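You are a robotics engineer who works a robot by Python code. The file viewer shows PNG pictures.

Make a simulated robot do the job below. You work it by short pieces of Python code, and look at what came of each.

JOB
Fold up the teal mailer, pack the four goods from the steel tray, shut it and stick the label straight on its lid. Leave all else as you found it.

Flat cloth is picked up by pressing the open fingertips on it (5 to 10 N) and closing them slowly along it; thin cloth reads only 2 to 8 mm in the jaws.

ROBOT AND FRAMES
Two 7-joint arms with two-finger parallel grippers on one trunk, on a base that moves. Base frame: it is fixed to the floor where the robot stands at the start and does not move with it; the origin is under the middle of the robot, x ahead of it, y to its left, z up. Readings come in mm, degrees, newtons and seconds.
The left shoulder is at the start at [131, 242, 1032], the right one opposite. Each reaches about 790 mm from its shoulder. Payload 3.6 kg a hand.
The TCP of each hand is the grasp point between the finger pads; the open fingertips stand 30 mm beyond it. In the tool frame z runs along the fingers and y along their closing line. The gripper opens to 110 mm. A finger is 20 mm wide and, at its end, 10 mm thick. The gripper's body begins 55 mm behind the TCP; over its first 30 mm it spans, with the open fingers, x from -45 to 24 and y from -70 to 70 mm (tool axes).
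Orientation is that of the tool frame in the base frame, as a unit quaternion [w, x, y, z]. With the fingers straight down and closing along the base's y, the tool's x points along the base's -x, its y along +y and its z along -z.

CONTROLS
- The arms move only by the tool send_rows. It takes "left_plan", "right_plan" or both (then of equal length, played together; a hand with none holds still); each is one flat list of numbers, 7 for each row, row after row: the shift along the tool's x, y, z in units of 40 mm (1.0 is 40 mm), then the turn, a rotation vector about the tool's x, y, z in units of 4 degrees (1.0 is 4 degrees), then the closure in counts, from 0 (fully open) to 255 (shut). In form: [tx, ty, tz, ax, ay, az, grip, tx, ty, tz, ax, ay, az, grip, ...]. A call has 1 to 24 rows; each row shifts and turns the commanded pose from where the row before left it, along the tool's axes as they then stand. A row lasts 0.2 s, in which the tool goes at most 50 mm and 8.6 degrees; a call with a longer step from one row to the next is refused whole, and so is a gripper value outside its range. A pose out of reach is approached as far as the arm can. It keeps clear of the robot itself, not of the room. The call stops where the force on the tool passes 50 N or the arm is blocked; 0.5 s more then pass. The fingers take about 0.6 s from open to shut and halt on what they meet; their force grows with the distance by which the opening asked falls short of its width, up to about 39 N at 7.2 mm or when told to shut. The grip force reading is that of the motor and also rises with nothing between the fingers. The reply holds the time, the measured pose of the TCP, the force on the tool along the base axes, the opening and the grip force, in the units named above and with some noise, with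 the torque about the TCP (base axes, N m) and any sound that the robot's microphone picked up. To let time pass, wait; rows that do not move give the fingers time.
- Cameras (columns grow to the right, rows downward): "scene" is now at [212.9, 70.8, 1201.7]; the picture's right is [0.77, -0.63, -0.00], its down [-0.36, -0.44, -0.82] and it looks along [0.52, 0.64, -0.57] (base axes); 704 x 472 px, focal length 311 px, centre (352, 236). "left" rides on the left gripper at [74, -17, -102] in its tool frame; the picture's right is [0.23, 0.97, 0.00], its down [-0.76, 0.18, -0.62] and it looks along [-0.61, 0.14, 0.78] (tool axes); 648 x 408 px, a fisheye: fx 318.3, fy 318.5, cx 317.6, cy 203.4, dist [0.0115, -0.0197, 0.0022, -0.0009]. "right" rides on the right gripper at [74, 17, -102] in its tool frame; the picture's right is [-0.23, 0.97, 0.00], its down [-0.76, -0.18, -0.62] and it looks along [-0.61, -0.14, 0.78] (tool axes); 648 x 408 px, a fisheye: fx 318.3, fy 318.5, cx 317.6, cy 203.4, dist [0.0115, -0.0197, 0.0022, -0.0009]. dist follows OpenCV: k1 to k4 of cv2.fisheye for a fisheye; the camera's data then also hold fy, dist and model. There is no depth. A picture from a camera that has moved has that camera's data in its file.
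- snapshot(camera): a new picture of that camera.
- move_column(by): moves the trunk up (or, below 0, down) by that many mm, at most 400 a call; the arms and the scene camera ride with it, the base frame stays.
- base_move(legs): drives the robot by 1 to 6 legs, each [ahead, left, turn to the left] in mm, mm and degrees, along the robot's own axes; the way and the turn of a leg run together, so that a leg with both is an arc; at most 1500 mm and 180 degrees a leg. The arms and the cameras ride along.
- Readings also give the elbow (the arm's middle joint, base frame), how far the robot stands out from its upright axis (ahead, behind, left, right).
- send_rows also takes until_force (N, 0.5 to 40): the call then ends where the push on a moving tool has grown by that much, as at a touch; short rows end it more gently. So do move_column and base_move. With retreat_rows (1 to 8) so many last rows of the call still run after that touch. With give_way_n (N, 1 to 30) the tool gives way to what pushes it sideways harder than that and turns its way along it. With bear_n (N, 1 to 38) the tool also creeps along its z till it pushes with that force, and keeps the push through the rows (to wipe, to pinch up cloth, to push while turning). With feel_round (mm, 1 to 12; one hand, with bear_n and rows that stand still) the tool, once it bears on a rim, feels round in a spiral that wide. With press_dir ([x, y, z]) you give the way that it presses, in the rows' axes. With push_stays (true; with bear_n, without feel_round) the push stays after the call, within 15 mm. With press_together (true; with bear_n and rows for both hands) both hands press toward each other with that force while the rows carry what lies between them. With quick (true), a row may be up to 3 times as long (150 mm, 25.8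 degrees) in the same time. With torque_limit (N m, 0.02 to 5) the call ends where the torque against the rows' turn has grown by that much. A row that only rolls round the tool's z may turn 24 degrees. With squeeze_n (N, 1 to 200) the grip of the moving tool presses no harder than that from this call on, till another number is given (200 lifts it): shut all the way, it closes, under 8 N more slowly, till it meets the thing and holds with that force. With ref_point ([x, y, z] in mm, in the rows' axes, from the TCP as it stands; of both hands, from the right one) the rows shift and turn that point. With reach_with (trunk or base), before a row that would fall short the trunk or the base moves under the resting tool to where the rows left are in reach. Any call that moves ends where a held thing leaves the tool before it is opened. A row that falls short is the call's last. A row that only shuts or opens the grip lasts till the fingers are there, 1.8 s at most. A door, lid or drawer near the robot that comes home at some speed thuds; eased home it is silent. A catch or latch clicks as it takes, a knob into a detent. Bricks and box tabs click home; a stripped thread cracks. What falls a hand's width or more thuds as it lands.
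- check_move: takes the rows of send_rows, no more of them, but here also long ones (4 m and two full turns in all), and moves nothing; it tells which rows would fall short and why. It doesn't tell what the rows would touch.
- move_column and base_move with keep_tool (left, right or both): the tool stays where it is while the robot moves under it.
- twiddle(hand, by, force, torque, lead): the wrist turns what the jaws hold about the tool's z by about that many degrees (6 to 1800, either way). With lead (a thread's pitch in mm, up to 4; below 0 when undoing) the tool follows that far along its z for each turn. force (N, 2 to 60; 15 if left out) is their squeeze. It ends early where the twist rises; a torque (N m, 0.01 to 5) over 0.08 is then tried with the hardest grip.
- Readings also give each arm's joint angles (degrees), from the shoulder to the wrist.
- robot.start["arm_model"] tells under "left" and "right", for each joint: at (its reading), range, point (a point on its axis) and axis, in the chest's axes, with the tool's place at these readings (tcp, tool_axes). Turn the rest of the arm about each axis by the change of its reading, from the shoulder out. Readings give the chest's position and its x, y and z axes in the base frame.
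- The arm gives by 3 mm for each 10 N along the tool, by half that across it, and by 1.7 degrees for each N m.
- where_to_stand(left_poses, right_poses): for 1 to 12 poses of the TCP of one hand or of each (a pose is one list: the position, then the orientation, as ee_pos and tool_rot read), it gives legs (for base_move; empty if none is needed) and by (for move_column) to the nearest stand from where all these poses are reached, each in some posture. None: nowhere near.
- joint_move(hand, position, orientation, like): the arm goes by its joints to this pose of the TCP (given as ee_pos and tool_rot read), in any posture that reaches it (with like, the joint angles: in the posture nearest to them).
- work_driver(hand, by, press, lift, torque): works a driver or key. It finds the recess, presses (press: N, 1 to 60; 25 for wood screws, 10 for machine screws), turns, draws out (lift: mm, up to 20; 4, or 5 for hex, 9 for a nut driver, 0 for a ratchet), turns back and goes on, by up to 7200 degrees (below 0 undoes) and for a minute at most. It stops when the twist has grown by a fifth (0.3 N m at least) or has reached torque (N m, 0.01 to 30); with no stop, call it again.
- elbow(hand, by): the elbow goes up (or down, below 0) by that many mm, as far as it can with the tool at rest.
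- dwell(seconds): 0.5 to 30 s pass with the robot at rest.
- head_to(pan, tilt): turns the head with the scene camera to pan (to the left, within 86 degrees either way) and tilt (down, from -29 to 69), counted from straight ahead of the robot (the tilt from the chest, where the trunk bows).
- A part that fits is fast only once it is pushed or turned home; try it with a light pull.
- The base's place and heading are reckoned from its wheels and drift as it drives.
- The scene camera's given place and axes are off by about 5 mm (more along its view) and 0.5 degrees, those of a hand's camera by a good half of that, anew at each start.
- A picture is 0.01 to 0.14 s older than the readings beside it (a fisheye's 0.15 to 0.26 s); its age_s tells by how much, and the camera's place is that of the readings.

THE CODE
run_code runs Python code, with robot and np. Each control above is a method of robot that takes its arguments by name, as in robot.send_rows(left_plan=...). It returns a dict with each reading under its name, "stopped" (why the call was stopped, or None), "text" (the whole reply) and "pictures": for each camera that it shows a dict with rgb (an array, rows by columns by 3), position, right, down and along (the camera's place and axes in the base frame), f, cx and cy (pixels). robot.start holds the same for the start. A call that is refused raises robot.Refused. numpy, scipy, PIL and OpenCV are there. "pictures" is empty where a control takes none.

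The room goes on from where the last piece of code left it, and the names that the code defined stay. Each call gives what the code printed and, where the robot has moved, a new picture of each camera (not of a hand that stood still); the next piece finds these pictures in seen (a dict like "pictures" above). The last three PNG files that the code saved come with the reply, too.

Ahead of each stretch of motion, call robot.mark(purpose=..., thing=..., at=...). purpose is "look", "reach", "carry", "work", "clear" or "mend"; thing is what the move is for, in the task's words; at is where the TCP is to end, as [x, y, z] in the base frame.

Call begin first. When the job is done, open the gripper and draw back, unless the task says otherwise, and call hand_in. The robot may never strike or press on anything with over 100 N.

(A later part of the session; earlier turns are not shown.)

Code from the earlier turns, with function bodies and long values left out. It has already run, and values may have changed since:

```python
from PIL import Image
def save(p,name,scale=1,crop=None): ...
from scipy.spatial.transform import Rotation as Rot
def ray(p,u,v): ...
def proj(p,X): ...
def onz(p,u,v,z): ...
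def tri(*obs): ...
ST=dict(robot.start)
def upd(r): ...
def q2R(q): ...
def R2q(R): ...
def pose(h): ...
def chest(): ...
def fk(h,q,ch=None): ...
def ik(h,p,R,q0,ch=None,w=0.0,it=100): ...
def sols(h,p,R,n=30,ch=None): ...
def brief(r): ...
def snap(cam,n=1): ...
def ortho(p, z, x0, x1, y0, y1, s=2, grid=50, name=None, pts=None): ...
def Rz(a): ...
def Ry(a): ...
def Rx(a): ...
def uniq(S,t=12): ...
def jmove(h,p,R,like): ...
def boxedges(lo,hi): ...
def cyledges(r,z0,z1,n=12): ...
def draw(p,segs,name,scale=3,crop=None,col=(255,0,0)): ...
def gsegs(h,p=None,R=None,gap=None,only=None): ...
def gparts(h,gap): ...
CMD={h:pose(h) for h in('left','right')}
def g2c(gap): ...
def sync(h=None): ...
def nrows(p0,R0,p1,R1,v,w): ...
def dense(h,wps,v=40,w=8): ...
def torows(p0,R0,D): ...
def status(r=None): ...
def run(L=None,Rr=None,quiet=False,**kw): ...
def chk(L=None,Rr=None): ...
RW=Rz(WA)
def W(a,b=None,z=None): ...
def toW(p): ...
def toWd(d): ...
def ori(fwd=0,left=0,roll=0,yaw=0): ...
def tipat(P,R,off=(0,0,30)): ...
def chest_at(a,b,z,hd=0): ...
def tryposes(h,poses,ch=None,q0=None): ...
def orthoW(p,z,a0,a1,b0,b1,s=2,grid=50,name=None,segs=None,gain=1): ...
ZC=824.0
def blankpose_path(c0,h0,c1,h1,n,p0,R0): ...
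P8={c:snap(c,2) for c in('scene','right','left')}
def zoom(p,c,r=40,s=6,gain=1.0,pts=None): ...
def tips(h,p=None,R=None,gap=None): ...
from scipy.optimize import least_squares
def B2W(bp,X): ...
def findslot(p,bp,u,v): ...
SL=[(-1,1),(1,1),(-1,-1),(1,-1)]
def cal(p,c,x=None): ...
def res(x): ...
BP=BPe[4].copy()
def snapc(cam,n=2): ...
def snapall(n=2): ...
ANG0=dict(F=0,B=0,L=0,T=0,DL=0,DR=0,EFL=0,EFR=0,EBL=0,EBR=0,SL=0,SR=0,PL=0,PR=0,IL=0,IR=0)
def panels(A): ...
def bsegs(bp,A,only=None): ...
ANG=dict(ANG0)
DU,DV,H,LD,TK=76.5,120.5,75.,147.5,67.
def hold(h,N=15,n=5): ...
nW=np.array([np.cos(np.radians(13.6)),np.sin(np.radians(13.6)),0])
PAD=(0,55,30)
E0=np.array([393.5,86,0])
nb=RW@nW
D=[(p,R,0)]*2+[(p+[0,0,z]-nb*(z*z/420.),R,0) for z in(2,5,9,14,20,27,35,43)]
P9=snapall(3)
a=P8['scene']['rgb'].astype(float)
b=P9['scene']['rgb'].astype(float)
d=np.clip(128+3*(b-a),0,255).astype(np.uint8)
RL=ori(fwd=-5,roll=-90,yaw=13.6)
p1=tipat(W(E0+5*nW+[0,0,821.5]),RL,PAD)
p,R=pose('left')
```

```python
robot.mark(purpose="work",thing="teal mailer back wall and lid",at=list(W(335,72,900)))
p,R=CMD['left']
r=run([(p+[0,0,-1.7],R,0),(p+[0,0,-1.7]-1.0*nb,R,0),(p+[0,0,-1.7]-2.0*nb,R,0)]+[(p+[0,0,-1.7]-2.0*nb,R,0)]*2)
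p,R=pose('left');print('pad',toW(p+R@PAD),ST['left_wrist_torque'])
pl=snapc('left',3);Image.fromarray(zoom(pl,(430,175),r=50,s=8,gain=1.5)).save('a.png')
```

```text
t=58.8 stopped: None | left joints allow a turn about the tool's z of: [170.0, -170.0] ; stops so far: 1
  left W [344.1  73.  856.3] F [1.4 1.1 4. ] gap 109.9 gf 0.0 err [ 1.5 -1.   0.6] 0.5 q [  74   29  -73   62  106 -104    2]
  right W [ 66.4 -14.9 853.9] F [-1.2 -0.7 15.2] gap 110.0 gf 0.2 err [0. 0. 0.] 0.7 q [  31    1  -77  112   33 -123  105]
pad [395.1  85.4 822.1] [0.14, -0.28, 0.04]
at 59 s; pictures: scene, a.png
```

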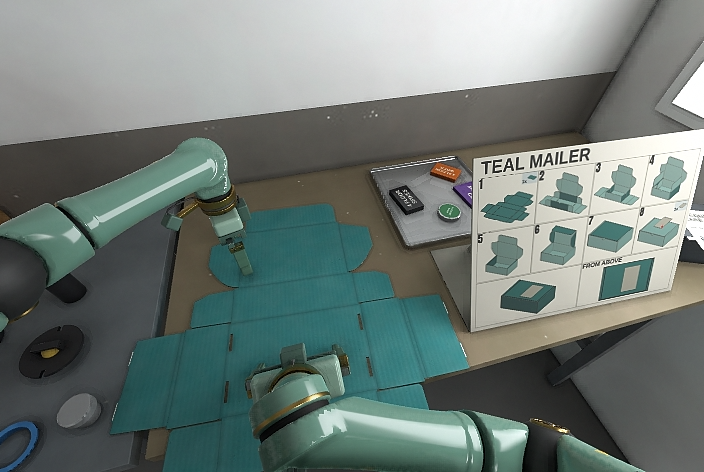

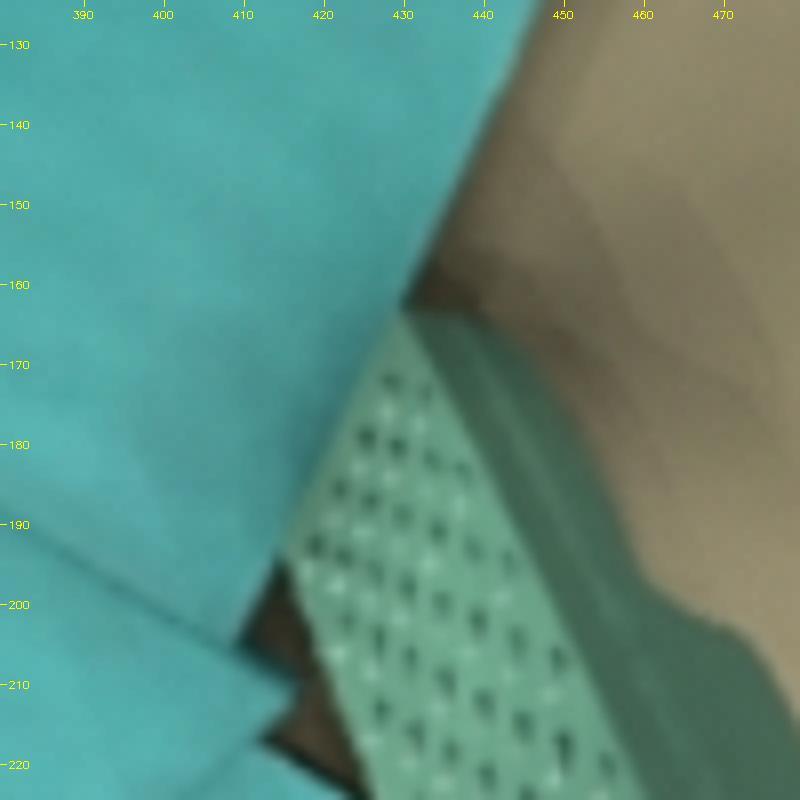

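```python
p,R=CMD['left'];OUT=(0,65,30)
Rn=Rot.from_rotvec(np.radians(3)*np.cross([0,0,1],-nb)).as_matrix()@R
print((Rn@[0,0,1])@nb,(R@[0,0,1])@nb)
pn=tipat(p+R@OUT+[0,0,0.4]-0.8*nb,Rn,OUT)
r=run([(pn,Rn,0)]*4)
p,R=pose('left');print('pad',toW(p+R@PAD),'outer',toW(p+R@OUT),'near',toW(p+R@[0,-55,30]),ST['left_wrist_torque'])
```

```text
-0.034899496702500955 -0.08715574274765815
t=59.7 stopped: None | left joints allow a turn about the tool's z of: [170.0, -170.0] ; stops so far: 1
  left W [341.8  71.6 854.9] F [1.6 1.1 3.2] gap 109.9 gf 0.1 err [ 1.8 -1.8  2.1] 0.3 q [  73   30  -74   66  103 -102    4]
  right W [ 66.4 -14.9 853.9] F [-0.6 -0.8 16. ] gap 110.0 gf 0.0 err [0. 0. 0.] 0.7 q [  31    1  -77  112   33 -123  105]
pad [394.3  84.4 823.2] outer [404.1  86.7 822.9] near [287.6  58.2 826.6] [0.07, -0.19, 0.01]
at 60 s; pictures: scene
```

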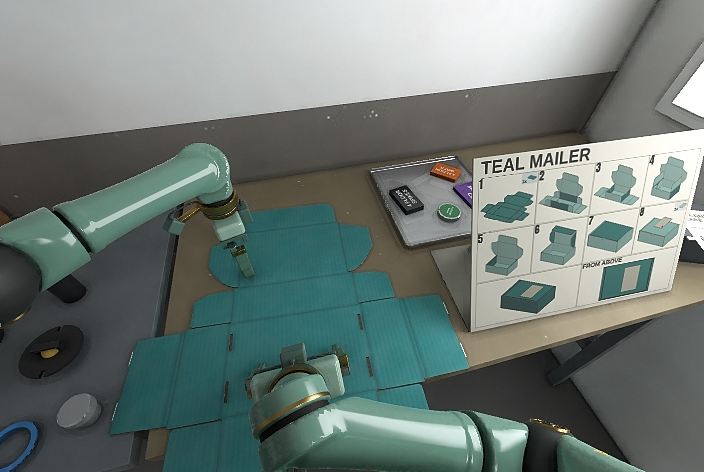

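```python
def Bx(u,v=None,h=None):
    X=np.array(u,float) if v is None else np.array([u,v,h],float);return B2W(BP,X)[0]
def toB(p): return Rz(BP[2]).T@(toW(p)-[BP[0],BP[1],ZC])
def oriB(fwd=0,left=0,roll=0,yaw=0): return ori(fwd,left,roll,yaw+BP[2])
def both(wl,wr,v=40):
    nl=len(dense('left',wl,v));nr=len(dense('right',wr,v));n=max(nl,nr)
    def fit(h,w,m):
        if m==n: return dense(h,w,v)
        best=dense(h,w,v)
        for f in np.linspace(1,0.05,96):
            d=dense(h,w,v*f,8*f)
            if len(d)>n: break
            best=d
        return best
    return fit('left',wl,nl),fit('right',wr,nr)
robot.mark(purpose="clear",thing="teal mailer",at=list(W(66,-40,890)))
sync()
pl,Rl=CMD['left'];pr,Rr_=CMD['right']
DL,DR=both([(pl+[0,0,20],Rl,0),(W(260,60,905),oriB(roll=-90),255)],[(pr+[0,0,15],Rr_,0),(W(66,-70,890),oriB(fwd=42,yaw=20),255)])
chk(DL,DR)
r=run(DL,DR)
if not r['stopped']:
    robot.mark(purpose="reach",thing="teal mailer front wall",at=list(W(-10,-70,890)))
    r=upd(robot.base_move(legs=[[-77,-21,0]]));sync();status(r)
```

```text
check: right hand would fall short: row 2, 3, 4 (row 2: the arm would meet the robot's body; short by 20.0 mm and 5.0 degrees; the last pose is in reach with the trunk moved by 50.0 mm; with reach_with the robot looks for a place from which the rows are in reach)
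t=60.4 stopped: None | right hand out of reach, approached as far as the arm can: row 1 (row 1: the arm would meet the robot's body; short by 8.0 mm and 0.0 degrees) ; left joints allow a turn about the tool's z of: [180.0, -170.0] ; right joints allow a turn about the tool's z of: [20.0, 0.0] ; stops so far: 1
  left W [341.2  72.1 872.3] F [-0.3  0.6  0.2] gap 109.9 gf 0.2 err [0. 0. 0.] 0.0 q [  74   31  -74   68  105 -105    6]
  right W [ 67.5 -15.8 853.1] F [ 0.1 -0.6  0.5] gap 110.0 gf 0.1 err [0. 0. 0.] 0.0 q [  31    1  -76  112   34 -124  104]
t=61.7 stopped: None | stops so far: 1
  left W [260.4  72.9 874.3] F [-0.2  0.2  0.1] gap 109.9 gf 0.1 err [0. 0. 0.] 0.0 q [  74   31  -74   68  105 -105    6]
  right W [-14.8 -15.3 855. ] F [ 0.1  0.5 -1.3] gap 110.0 gf 0.0 err [0. 0. 0.] 0.0 q [  31    1  -76  112   34 -124  104]
at 62 s; pictures: scene, right, left
```

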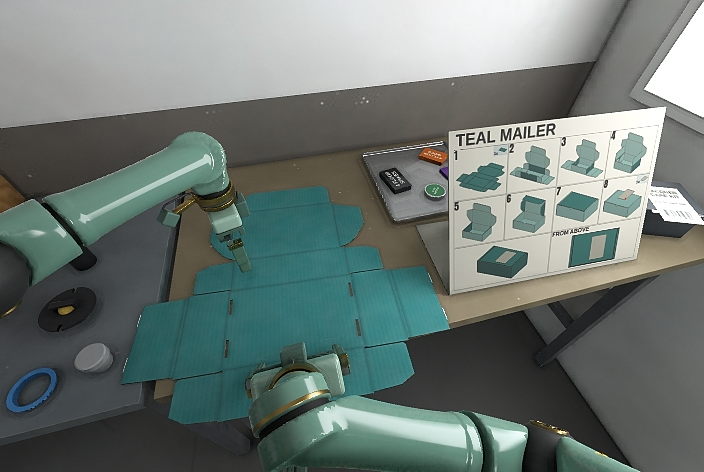

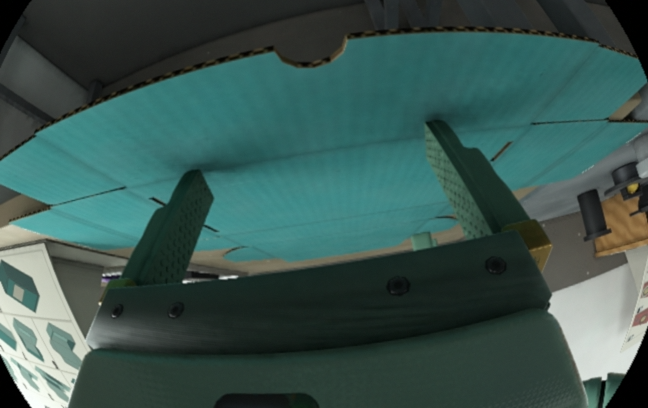

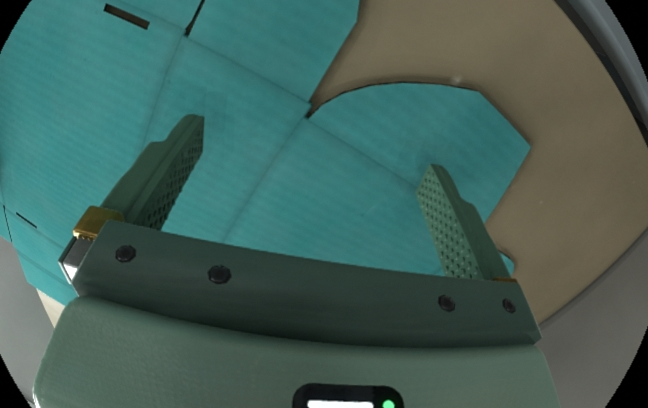

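```python
def chk(L=None,Rr=None):
    D={h:d for h,d in(('left',L),('right',Rr)) if d}
    n=max(len(d) for d in D.values())
    for h in D: D[h]=D[h]+[D[h][-1]]*(n-len(D[h]))
    idx=np.unique(np.round(np.linspace(0,n-1,min(n,24))).astype(int))
    r=robot.check_move(**{h+'_plan':torows(*CMD[h],[D[h][i] for i in idx]) for h in D})
    ok='every row is in reach' in r['text']
    if not ok: print('check:',r['text'])
    return ok
class Halt(Exception): pass
def go(L=None,Rr=None,allow_stop=False,check=True,**kw):
    if check and not chk(L,Rr): raise Halt('not in reach')
    r=run(L,Rr,**kw)
    if 'out of reach' in r['text'] or (r.get('stopped') and not allow_stop and 'until_force' not in kw):
        status(r);raise Halt('stopped')
    return r
def fitBP(P,bp0,show=True,n=2):
    bp=np.array(bp0,float)
    for it in range(n):
        O=[]
        for c,p in P.items():
            for k,(a,b) in enumerate(SL):
                q=findslot(p,bp,40.05*a,113.76*b)
                if q is not None:O.append((c,p,k,q))
        def f(x): return np.concatenate([(proj(p,B2W(x,[SL[k][0]*40.05,SL[k][1]*113.76,0]))[0]-q)/np.hypot(.5,315/np.linalg.norm(p['position']-B2W(x,[0,0,0])[0])) for c,p,k,q in O]+[(x-bp0)/50])
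        bp=least_squares(f,bp,loss='soft_l1').x
    if show: print('BP',bp.round(2),[(c,k) for c,p,k,q in O],np.abs(f(bp)).max().round(1))
    return bp
robot.mark(purpose="mend",thing="teal mailer front wall",at=list(W(-15,-15,915)))
r=upd(robot.move_column(by=65));sync();GR={'left':0,'right':0};status(r)
P10=snapall();BP=fitBP(P10,BP);print(ST['robot x, y, heading'],toW(ST['chest position']))
RF=oriB(fwd=45,yaw=22);TT=(-10,0,30)
def fw(phi,r=58,v=-55): return tipat(Bx(-DU-r*np.cos(np.radians(phi)),v,r*np.sin(np.radians(phi))),RF,TT)
ps=fw(-25);pre=ps-RF@[0,0,62]
print(toW(pre),toW(ps))
print(chk(None,dense('right',[(pre+[0,0,25],RF,255),(pre,RF),(ps,RF)]+[(fw(a),RF) for a in range(-10,121,15)])))
```

```text
t=63.1 stopped: None | stops so far: 1
  left W [262.9  72.4 935.2] F [0.4 1.2 0.4] gap 109.9 gf 0.0 err [0. 0. 0.] 0.0 q [  69   27  -65   61  102 -110    4]
  right W [-11.7 -16.9 918.6] F [0.1 0.4 0.7] gap 110.0 gf 0.0 err [0. 0. 0.] 0.0 q [  31    1  -76  111   36 -122  103]
BP [ 87.4 -14.7  -5.7] [('scene', 0), ('scene', 1), ('scene', 2), ('scene', 3), ('left', 2), ('right', 0), ('right', 2), ('right', 3)] 1.4
[82.3, 574.5, -18.7] [-325.4  -12.4 1261.8]
[-115.8  -76.7  857.5] [-73.7 -64.4 813.6]
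check: right hand would fall short: row 1, 2, 3, 4 (row 1: the arm would meet the robot's body; short by 21.0 mm and 3.0 degrees; another posture of the arm reaches the last pose; with reach_with the robot looks for a place from which the rows are in reach)
False
at 63 s; pictures: scene, right, left
```

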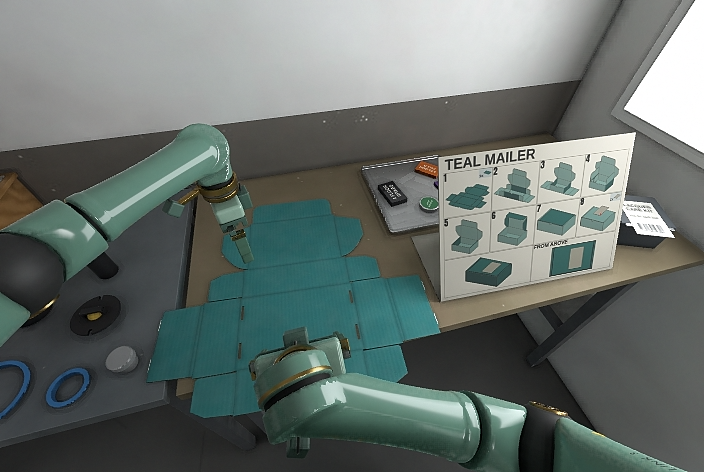

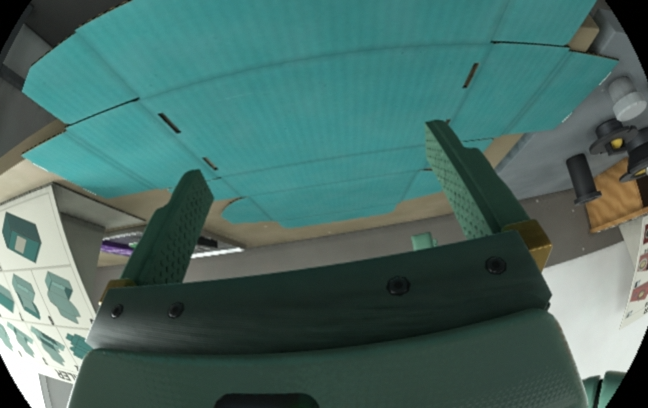

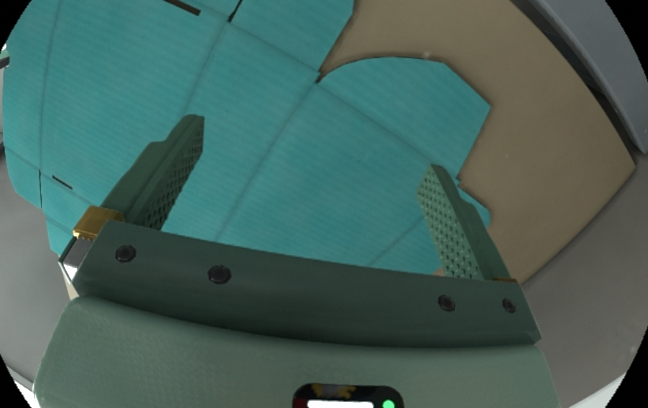

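```python
for yaw,fwd,v in((35,45,-60),(45,48,-55),(55,50,-50),(45,40,-55)):
    RF=oriB(fwd=fwd,yaw=yaw)
    ps=fw(-30,v=v);pre=ps-RF@[0,0,62]
    mid=W(-30,-110,915)
    print(yaw,fwd,toW(pre),chk(None,dense('right',[(mid,oriB(fwd=40,yaw=yaw*.8),128),(pre+[0,0,25],RF,255),(pre,RF),(ps,RF)]+[(fw(a,v=v),RF) for a in range(-10,121,15)])))
    tryposes('right',[(pre,RF),(fw(115,v=v),RF)])
orthoW(P10['scene'],821.5,-120,500,-400,350,s=1.6,name='a.png',gain=1.2,segs=bsegs(BP,ANG));
```

```text
35 45 [-107.7  -97.   853. ] True
   right [-107.7  -97.   853. ] err 0.0 [  39   36 -102  127    7  -73   86] elbow [-272.8 -444.2 1034.1] d 322
   right [  5.  -83.  890.7] err 0.0 [ 53  28 -95 117  27 -69  79] elbow [-197.  -422.6 1064.4] d 364
45 48 [-102.4 -104.2  849.1] True
   right [-102.4 -104.2  849.1] err 0.0 [  44   40 -104  125    3  -56   76] elbow [-271.  -465.6 1055.3] d 331
   right [  7.7 -82.5 889.2] err 0.0 [  59   30 -100  115   23  -53   71] elbow [-188.8 -438.5 1087.8] d 372
55 50 [ -93.9 -110.   846.5] True
   right [ -93.9 -110.   846.5] err 0.0 [  48   43 -105  121    3  -39   64] elbow [-264.6 -479.  1073.9] d 345
   right [ 11.4 -81.5 888.2] err 0.0 [  65   31 -106  112   23  -37   61] elbow [-176.6 -446.4 1111.6] d 386
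45 40 [-96. -99. 859.] True
   right [-96. -99. 859.] err 0.0 [ 44  37 -98 127  22 -67  69] elbow [-258.  -454.  1050.2] d 322
   right [  9.3 -81.3 893.1] err 0.0 [ 57  28 -94 115  40 -63  62] elbow [-184.6 -427.1 1080.5] d 373
at 63 s; pictures: scene, a.png
```

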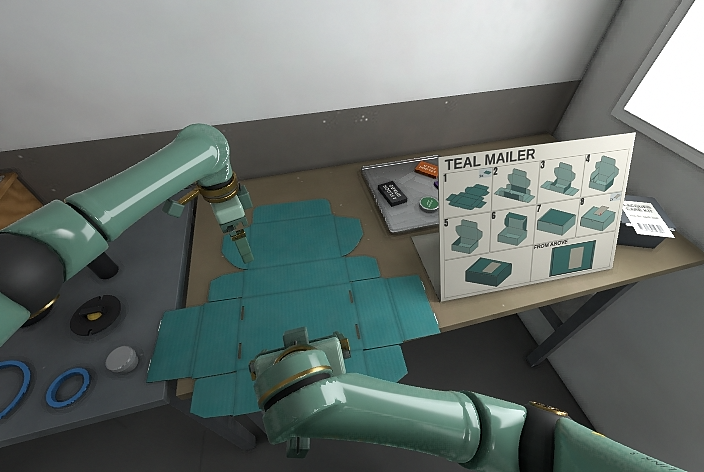

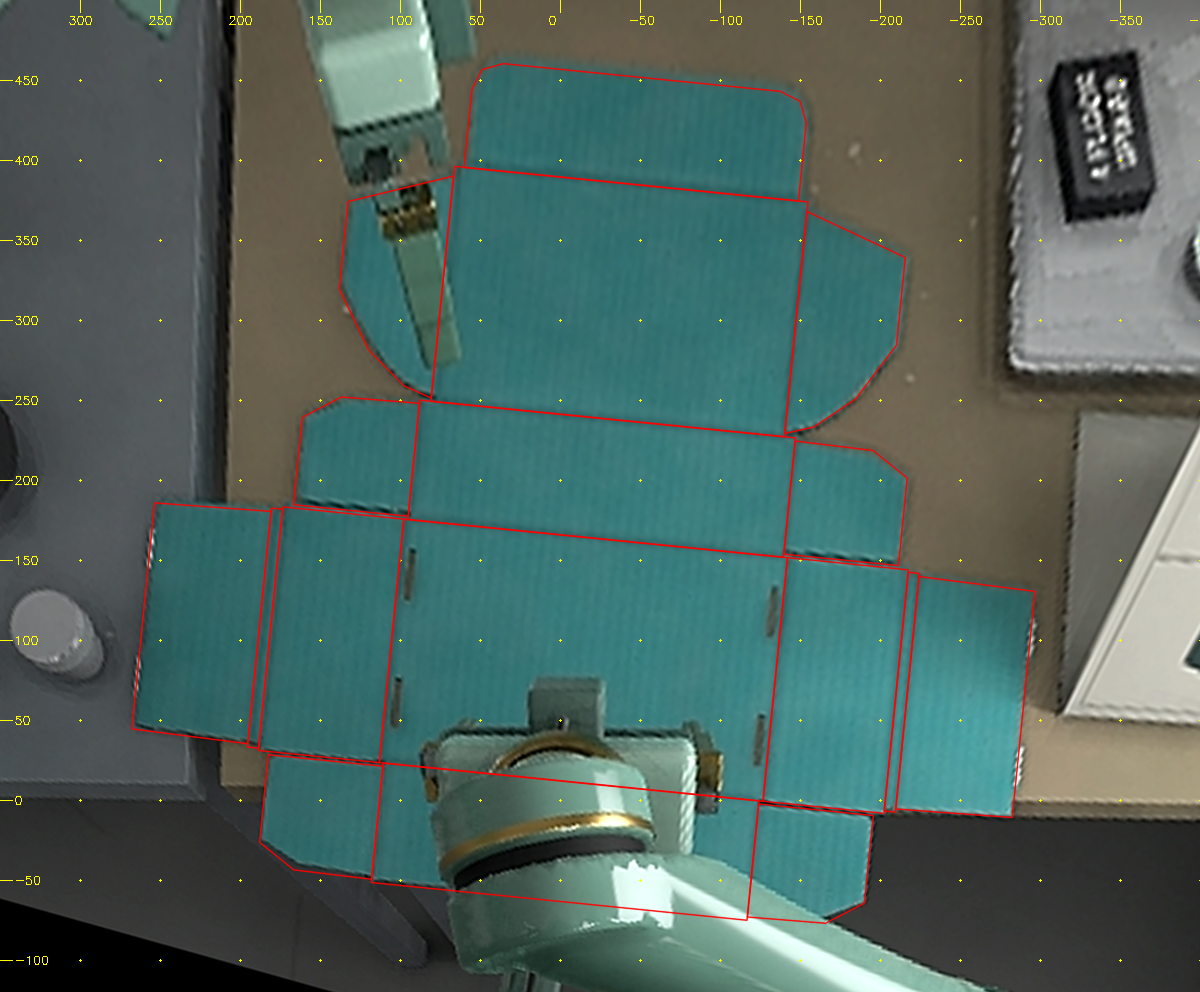

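```python
RF=oriB(fwd=45,yaw=35);vF=-60
ps=fw(-30,v=vF);pre=ps-RF@[0,0,62]
RH=oriB(roll=-90)
DL,DR=both([(Bx(40,45,75),RH,255),(Bx(15,45,36),RH,255)],[(W(-30,-110,915),oriB(fwd=40,yaw=28),128),(pre+[0,0,22],RF,255),(pre,RF,255)])
robot.mark(purpose="reach",thing="teal mailer front wall",at=list(pre))
go(DL,DR,quiet=True)
robot.mark(purpose="work",thing="teal mailer base, held down",at=list(Bx(15,45,30)))
r=hold('left',15,7);status(r);print(toB(pose('left')[0]))
robot.mark(purpose="work",thing="teal mailer front wall",at=list(fw(112,v=vF)))
D=dense('right',[(ps,RF,255,3)]+[(fw(a,v=vF),RF,255,1) for a in np.linspace(-17,112,11)])
r=go(None,D+[D[-1]]*4)
print(ST['right_wrist_torque'])
P11=snapall();A=dict(ANG0,F=112)
draw(P11['scene'],bsegs(BP,A),'a.png',3,(130,170,480,440))
```

```text
t=66.4 stopped: None | left joints allow a turn about the tool's z of: [180.0, -160.0] ; stops so far: 1
  left W [105.4  28.  852.8] F [ 0.4  3.1 13.5] gap 0.0 gf 30.2 err [0. 0. 0.] 0.4 q [  52   32  -72   94   86 -104   10]
  right W [-109.8  -93.5  853.3] F [0.  0.  0.8] gap 0.1 gf 30.4 err [-2.1  3.5  0.3] 0.5 q [ 31  36 -94 126   6 -71  79]
[13.6 44.3 28.8]
t=70.1 stopped: None | right joints allow a turn about the tool's z of: [160.0, -320.0] ; stops so far: 1
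  left W [107.7  27.  853.4] F [ 1.4  1.3 14.4] gap 0.0 gf 29.7 err [ 2.4 -1.   0.6] 0.6 q [  52   32  -71   94   86 -104    9]
  right W [ -0.1 -81.3 892.8] F [0.  0.  0.1] gap 0.1 gf 30.0 err [-2.3  1.4  0.9] 0.3 q [ 45  28 -87 117  26 -70  72]
[-0.01, 0.03, 0.02]
at 70 s; pictures: scene, right, left, a.png
```

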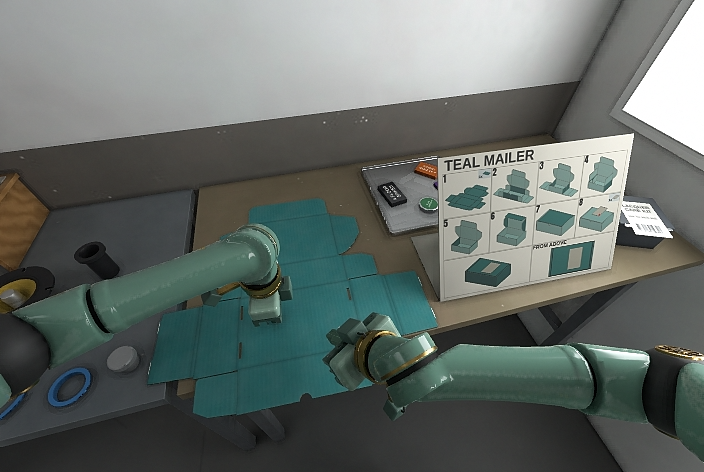

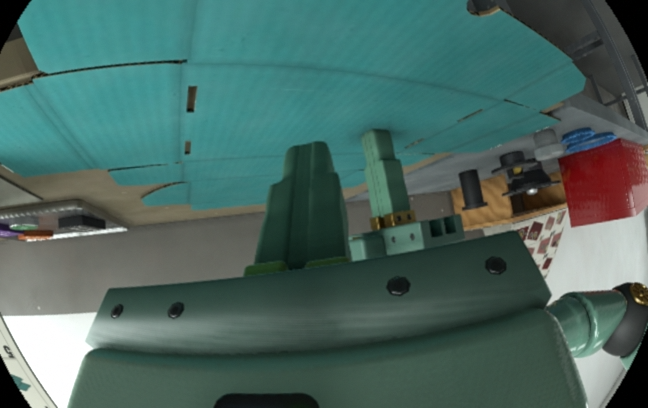

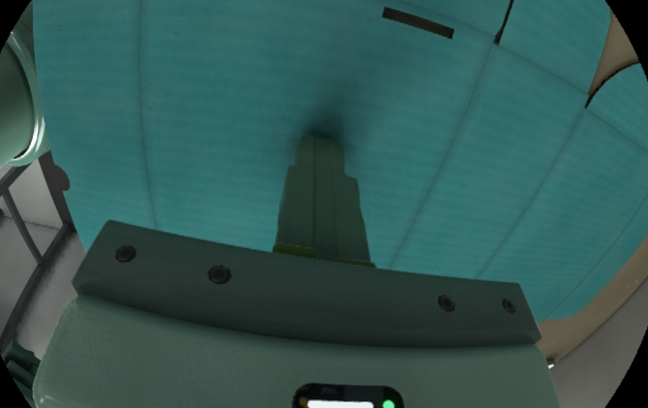

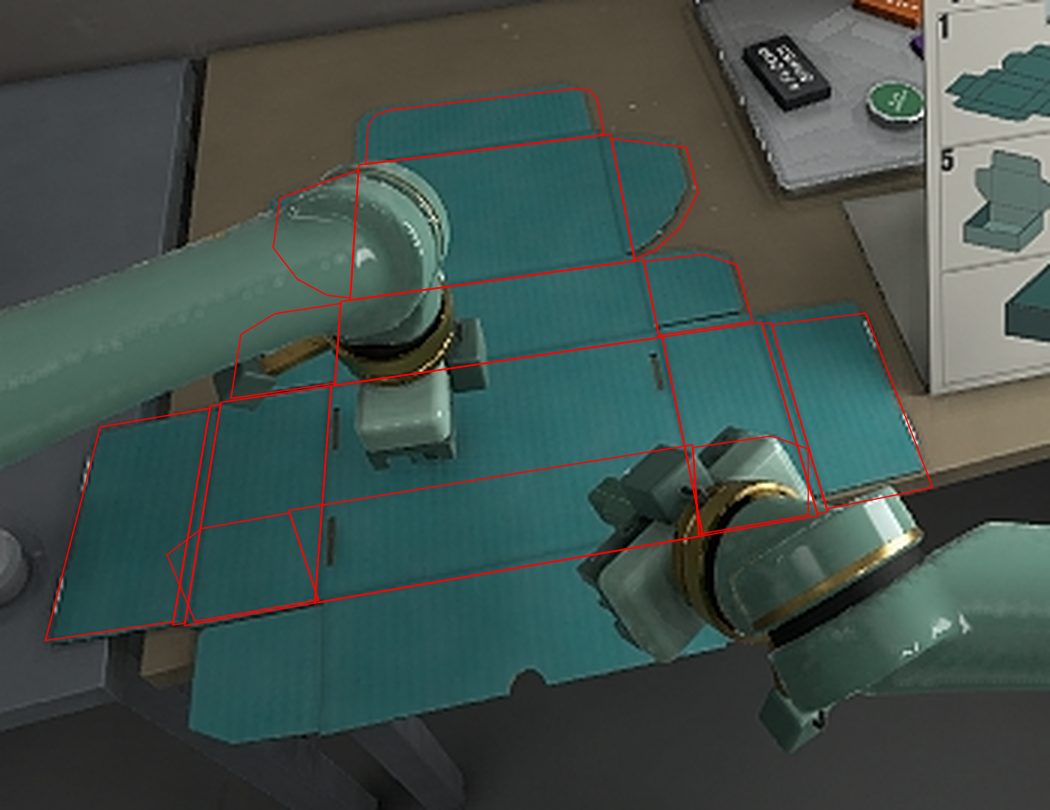

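```python
BP=fitBP(P11,BP)
draw(P11['scene'],bsegs(BP,ANG0),'a.png',4,(130,270,450,440))
draw(P11['right'],bsegs(BP,ANG0),'b.png',2)
```

```text
BP [ 91.3 -12.9  -3.8] [('scene', 0), ('scene', 1), ('scene', 3), ('left', 1), ('right', 0), ('right', 1), ('right', 2), ('right', 3)] 1.4
at 70 s; pictures: a.png, b.png
```

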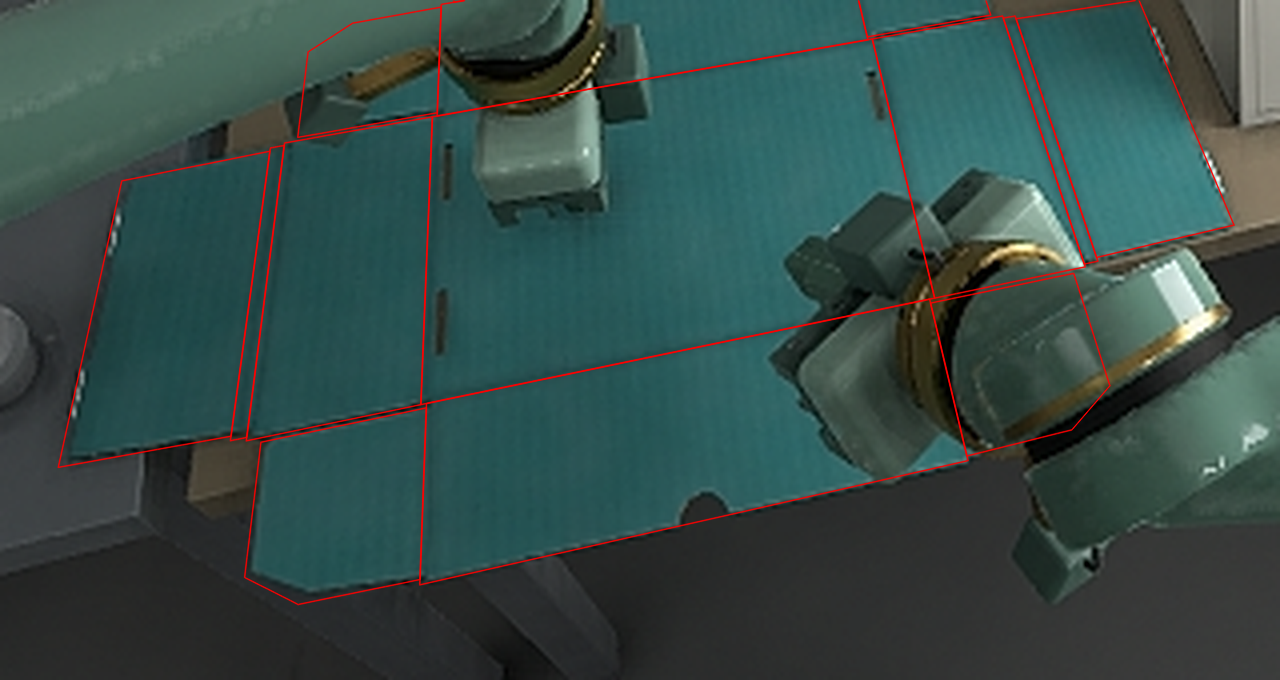

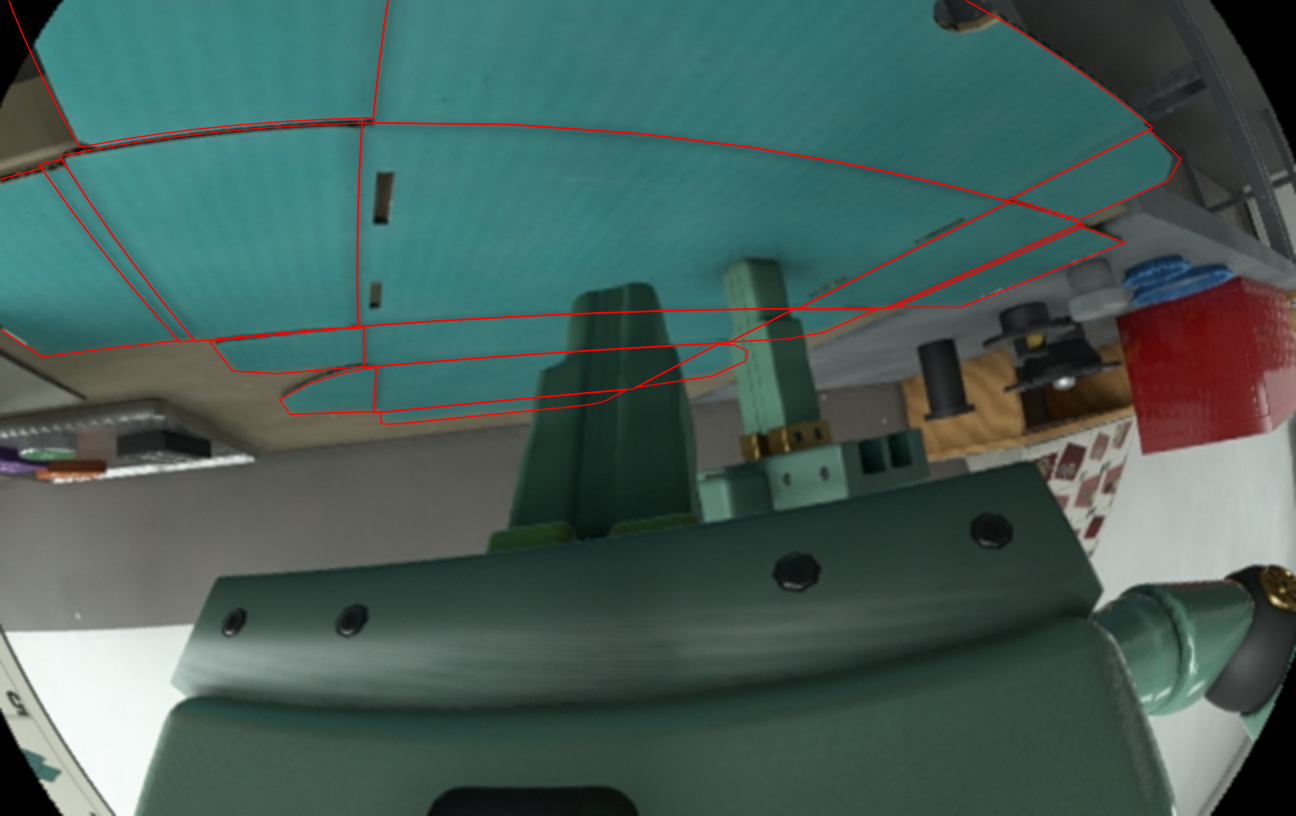

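```python
sync('right')
RF=oriB(fwd=45,yaw=36);vF=-62
def Tp(u,v,h): return tipat(Bx(u,v,h),RF,TT)
D=dense('right',[(Tp(-150,-80,45),RF,255),(Tp(-174,-85,10),RF),(Tp(-170,-82,-28),RF,255,2),(Tp(-128,vF,-33),RF,255,2)]+[(fw(a,r=56,v=vF),RF,255,1) for a in(-20,-5,10,25)])
robot.mark(purpose="mend",thing="teal mailer front wall",at=list(fw(25,v=vF)))
r=go(None,D+[D[-1]]*3)
print(ST['right_wrist_torque'])
P11=snapall();A=dict(ANG0,F=35)
draw(P11['scene'],bsegs(BP,A),'a.png',4,(130,270,450,440))
```

```text
t=73.4 stopped: None | right joints allow a turn about the tool's z of: [180.0, -310.0] ; stops so far: 1
  left W [107.8  27.9 852.5] F [ 2.3  3.8 15.4] gap 0.0 gf 30.0 err [ 2.4 -0.2 -0.3] 0.7 q [  52   32  -71   94   86 -104   10]
  right W [-62.4 -82.3 861.4] F [-0.8 -1.5 -4.9] gap 0.1 gf 29.6 err [ 1.3 -0.8 -0.4] 0.1 q [ 39  32 -93 121  16 -68  74]
[0.0, 0.04, -0.04]
at 73 s; pictures: scene, right, a.png
```

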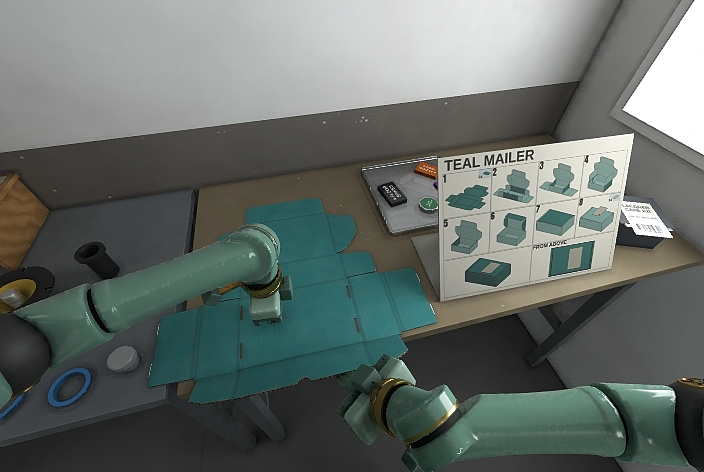

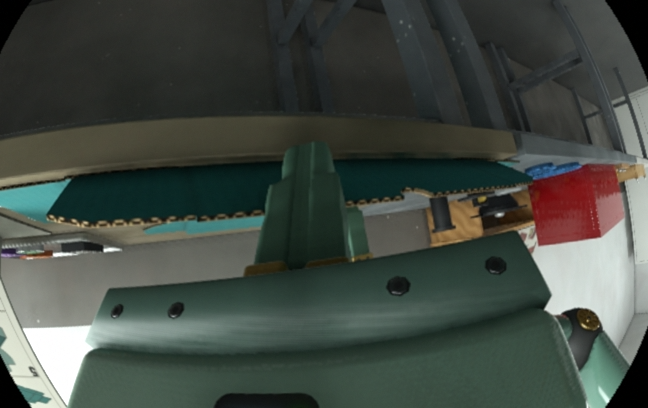

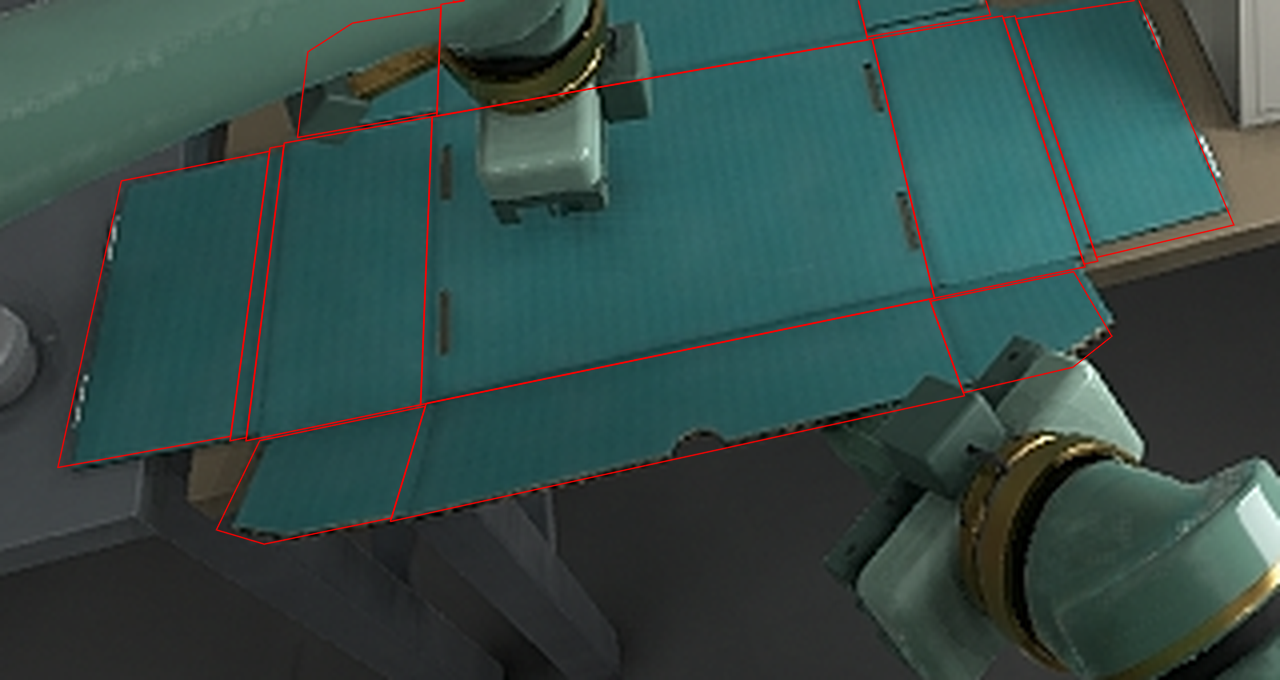

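```python
robot.mark(purpose="mend",thing="teal mailer base, held down",at=list(Bx(20,-15,30)))
r=go(None,dense('right',[(fw(a,r=56,v=vF),RF,255,1) for a in(10,-5,-20,-28)]),quiet=True)
P12=snapall();BP=fitBP(P12,BP+[0,0,1])
def fitang(p,name,uv,idx,A,key,rng=(-30,180)):
    best=min(np.arange(*rng,0.5),key=lambda a:np.linalg.norm(proj(p,B2W(BP,panels(dict(A,**{key:a}))[name][0][idx]))[0]-uv))
    return best
draw(P12['right'],bsegs(BP,dict(ANG0,F=0),['F'])+bsegs(BP,dict(ANG0,F=10),['F'])+bsegs(BP,dict(ANG0,F=20),['F']),'a.png',2)
draw(P12['scene'],bsegs(BP,dict(ANG0,F=10)),'b.png',4,(130,270,450,440))
sync('left');p,R=CMD['left']
RH=oriB(roll=0)
D=dense('left',[(p+[0,0,8],R,255,1),(Bx(20,-10,38),RH,0),(Bx(20,-10,33),RH,0,1)])
print(chk(D))
```

```text
BP [ 98.1 -13.6  -1.4] [('scene', 0), ('scene', 1), ('scene', 2), ('scene', 3), ('left', 1)] 1.2
True
at 75 s; pictures: scene, right, a.png, b.png
```

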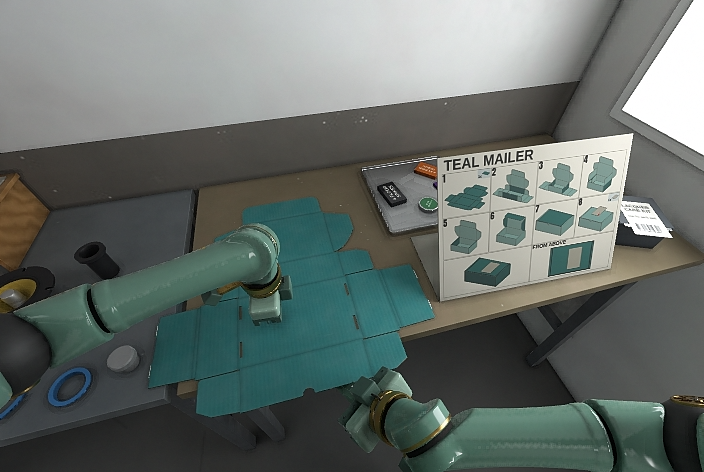

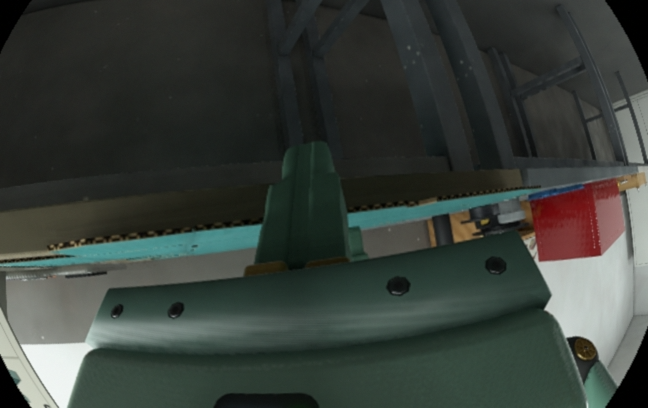

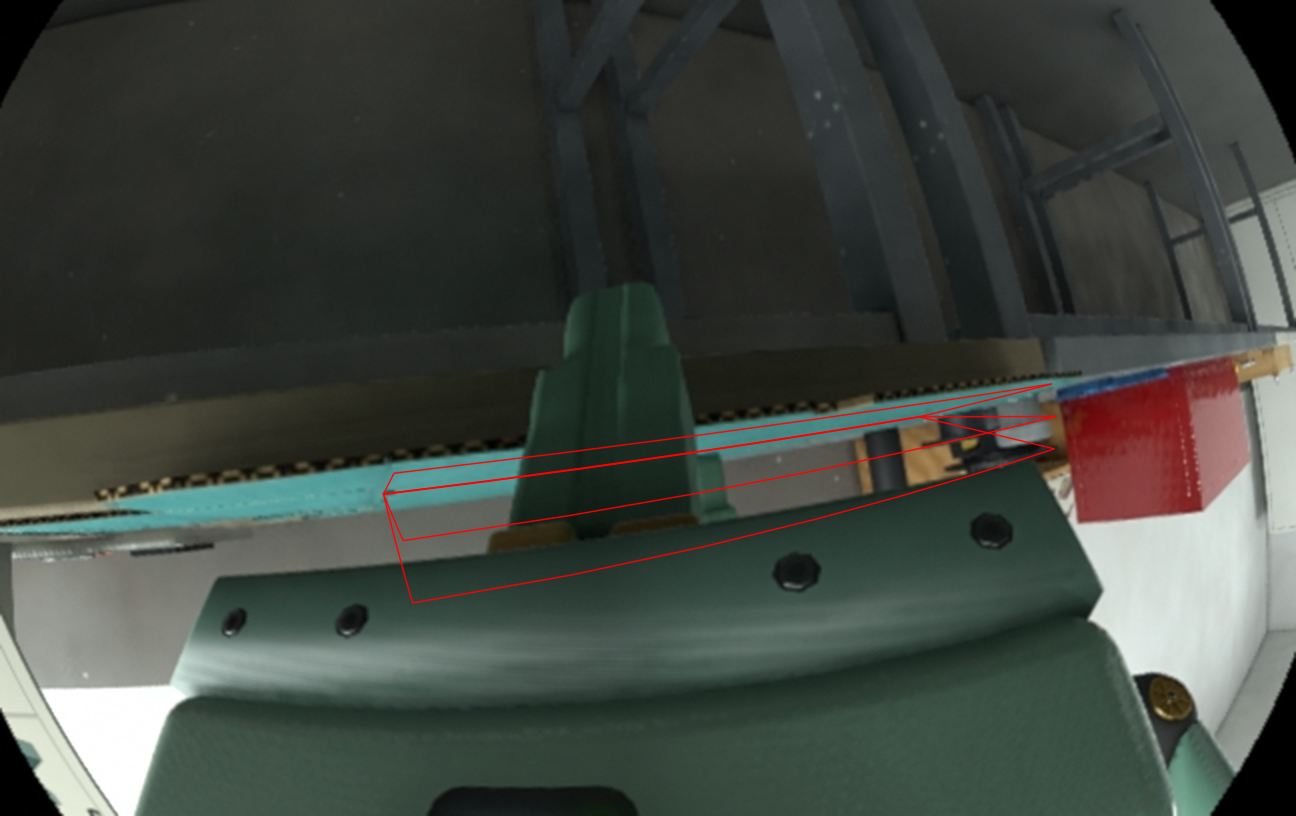

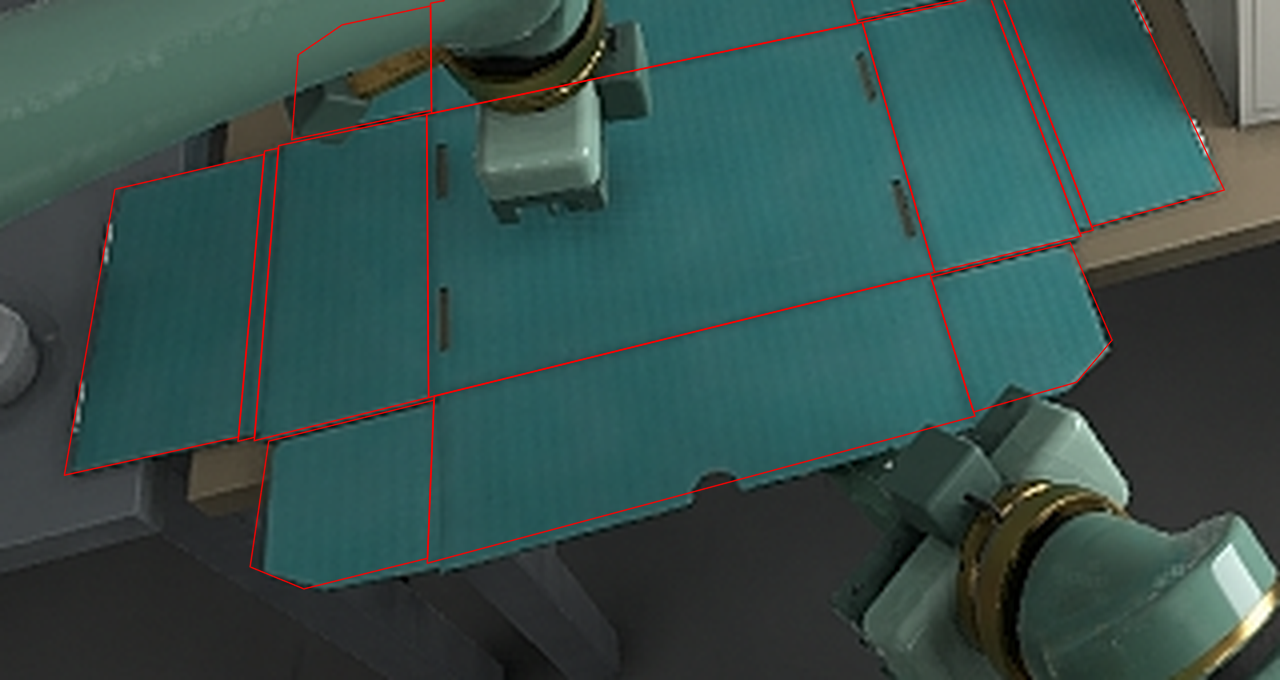

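```python
print(ST['right_force'],toB(pose('right')[0]+pose('right')[1]@TT))
pr,Rr_=CMD['right']
DR=dense('right',[(pr+RW@[-8,0,-3],Rr_,255,2)])
go(None,DR,quiet=True)
go(D,None,quiet=True)
r=hold('left',20,7);status(r)
P12=snapall();BP=fitBP(P12,BP)
draw(P12['right'],bsegs(BP,dict(ANG0,F=0),['F'])+bsegs(BP,dict(ANG0,F=10),['F'])+bsegs(BP,dict(ANG0,F=20),['F']),'a.png',2)
print(toB(pose('left')[0]),toB(pose('right')[0]+pose('right')[1]@TT))
```

```text
[-10.8, -3.8, 4.4] [-138.6  -56.9  -22.2]
t=80.4 stopped: None | left joints allow a turn about the tool's z of: [270.0, -70.0] ; stops so far: 1
  left W [115.1 -24.5 852.4] F [-2.   3.9 19.9] gap 109.7 gf 0.1 err [0. 0. 0.] 0.5 q [  54   22  -71   83   87 -106  104]
  right W [-69.6 -81.3 808.9] F [0.3 0.1 0.3] gap 0.1 gf 29.6 err [0.7 0.2 0. ] 0.1 q [ 35  31 -95 112   6 -59  75]
BP [ 96.3 -14.4  -1.2] [('scene', 0), ('scene', 1), ('scene', 2), ('scene', 3), ('left', 0)] 1.0
[19.  -9.7 28.4] [-140.9  -54.9  -29.2]
at 80 s; pictures: scene, right, left, a.png
```

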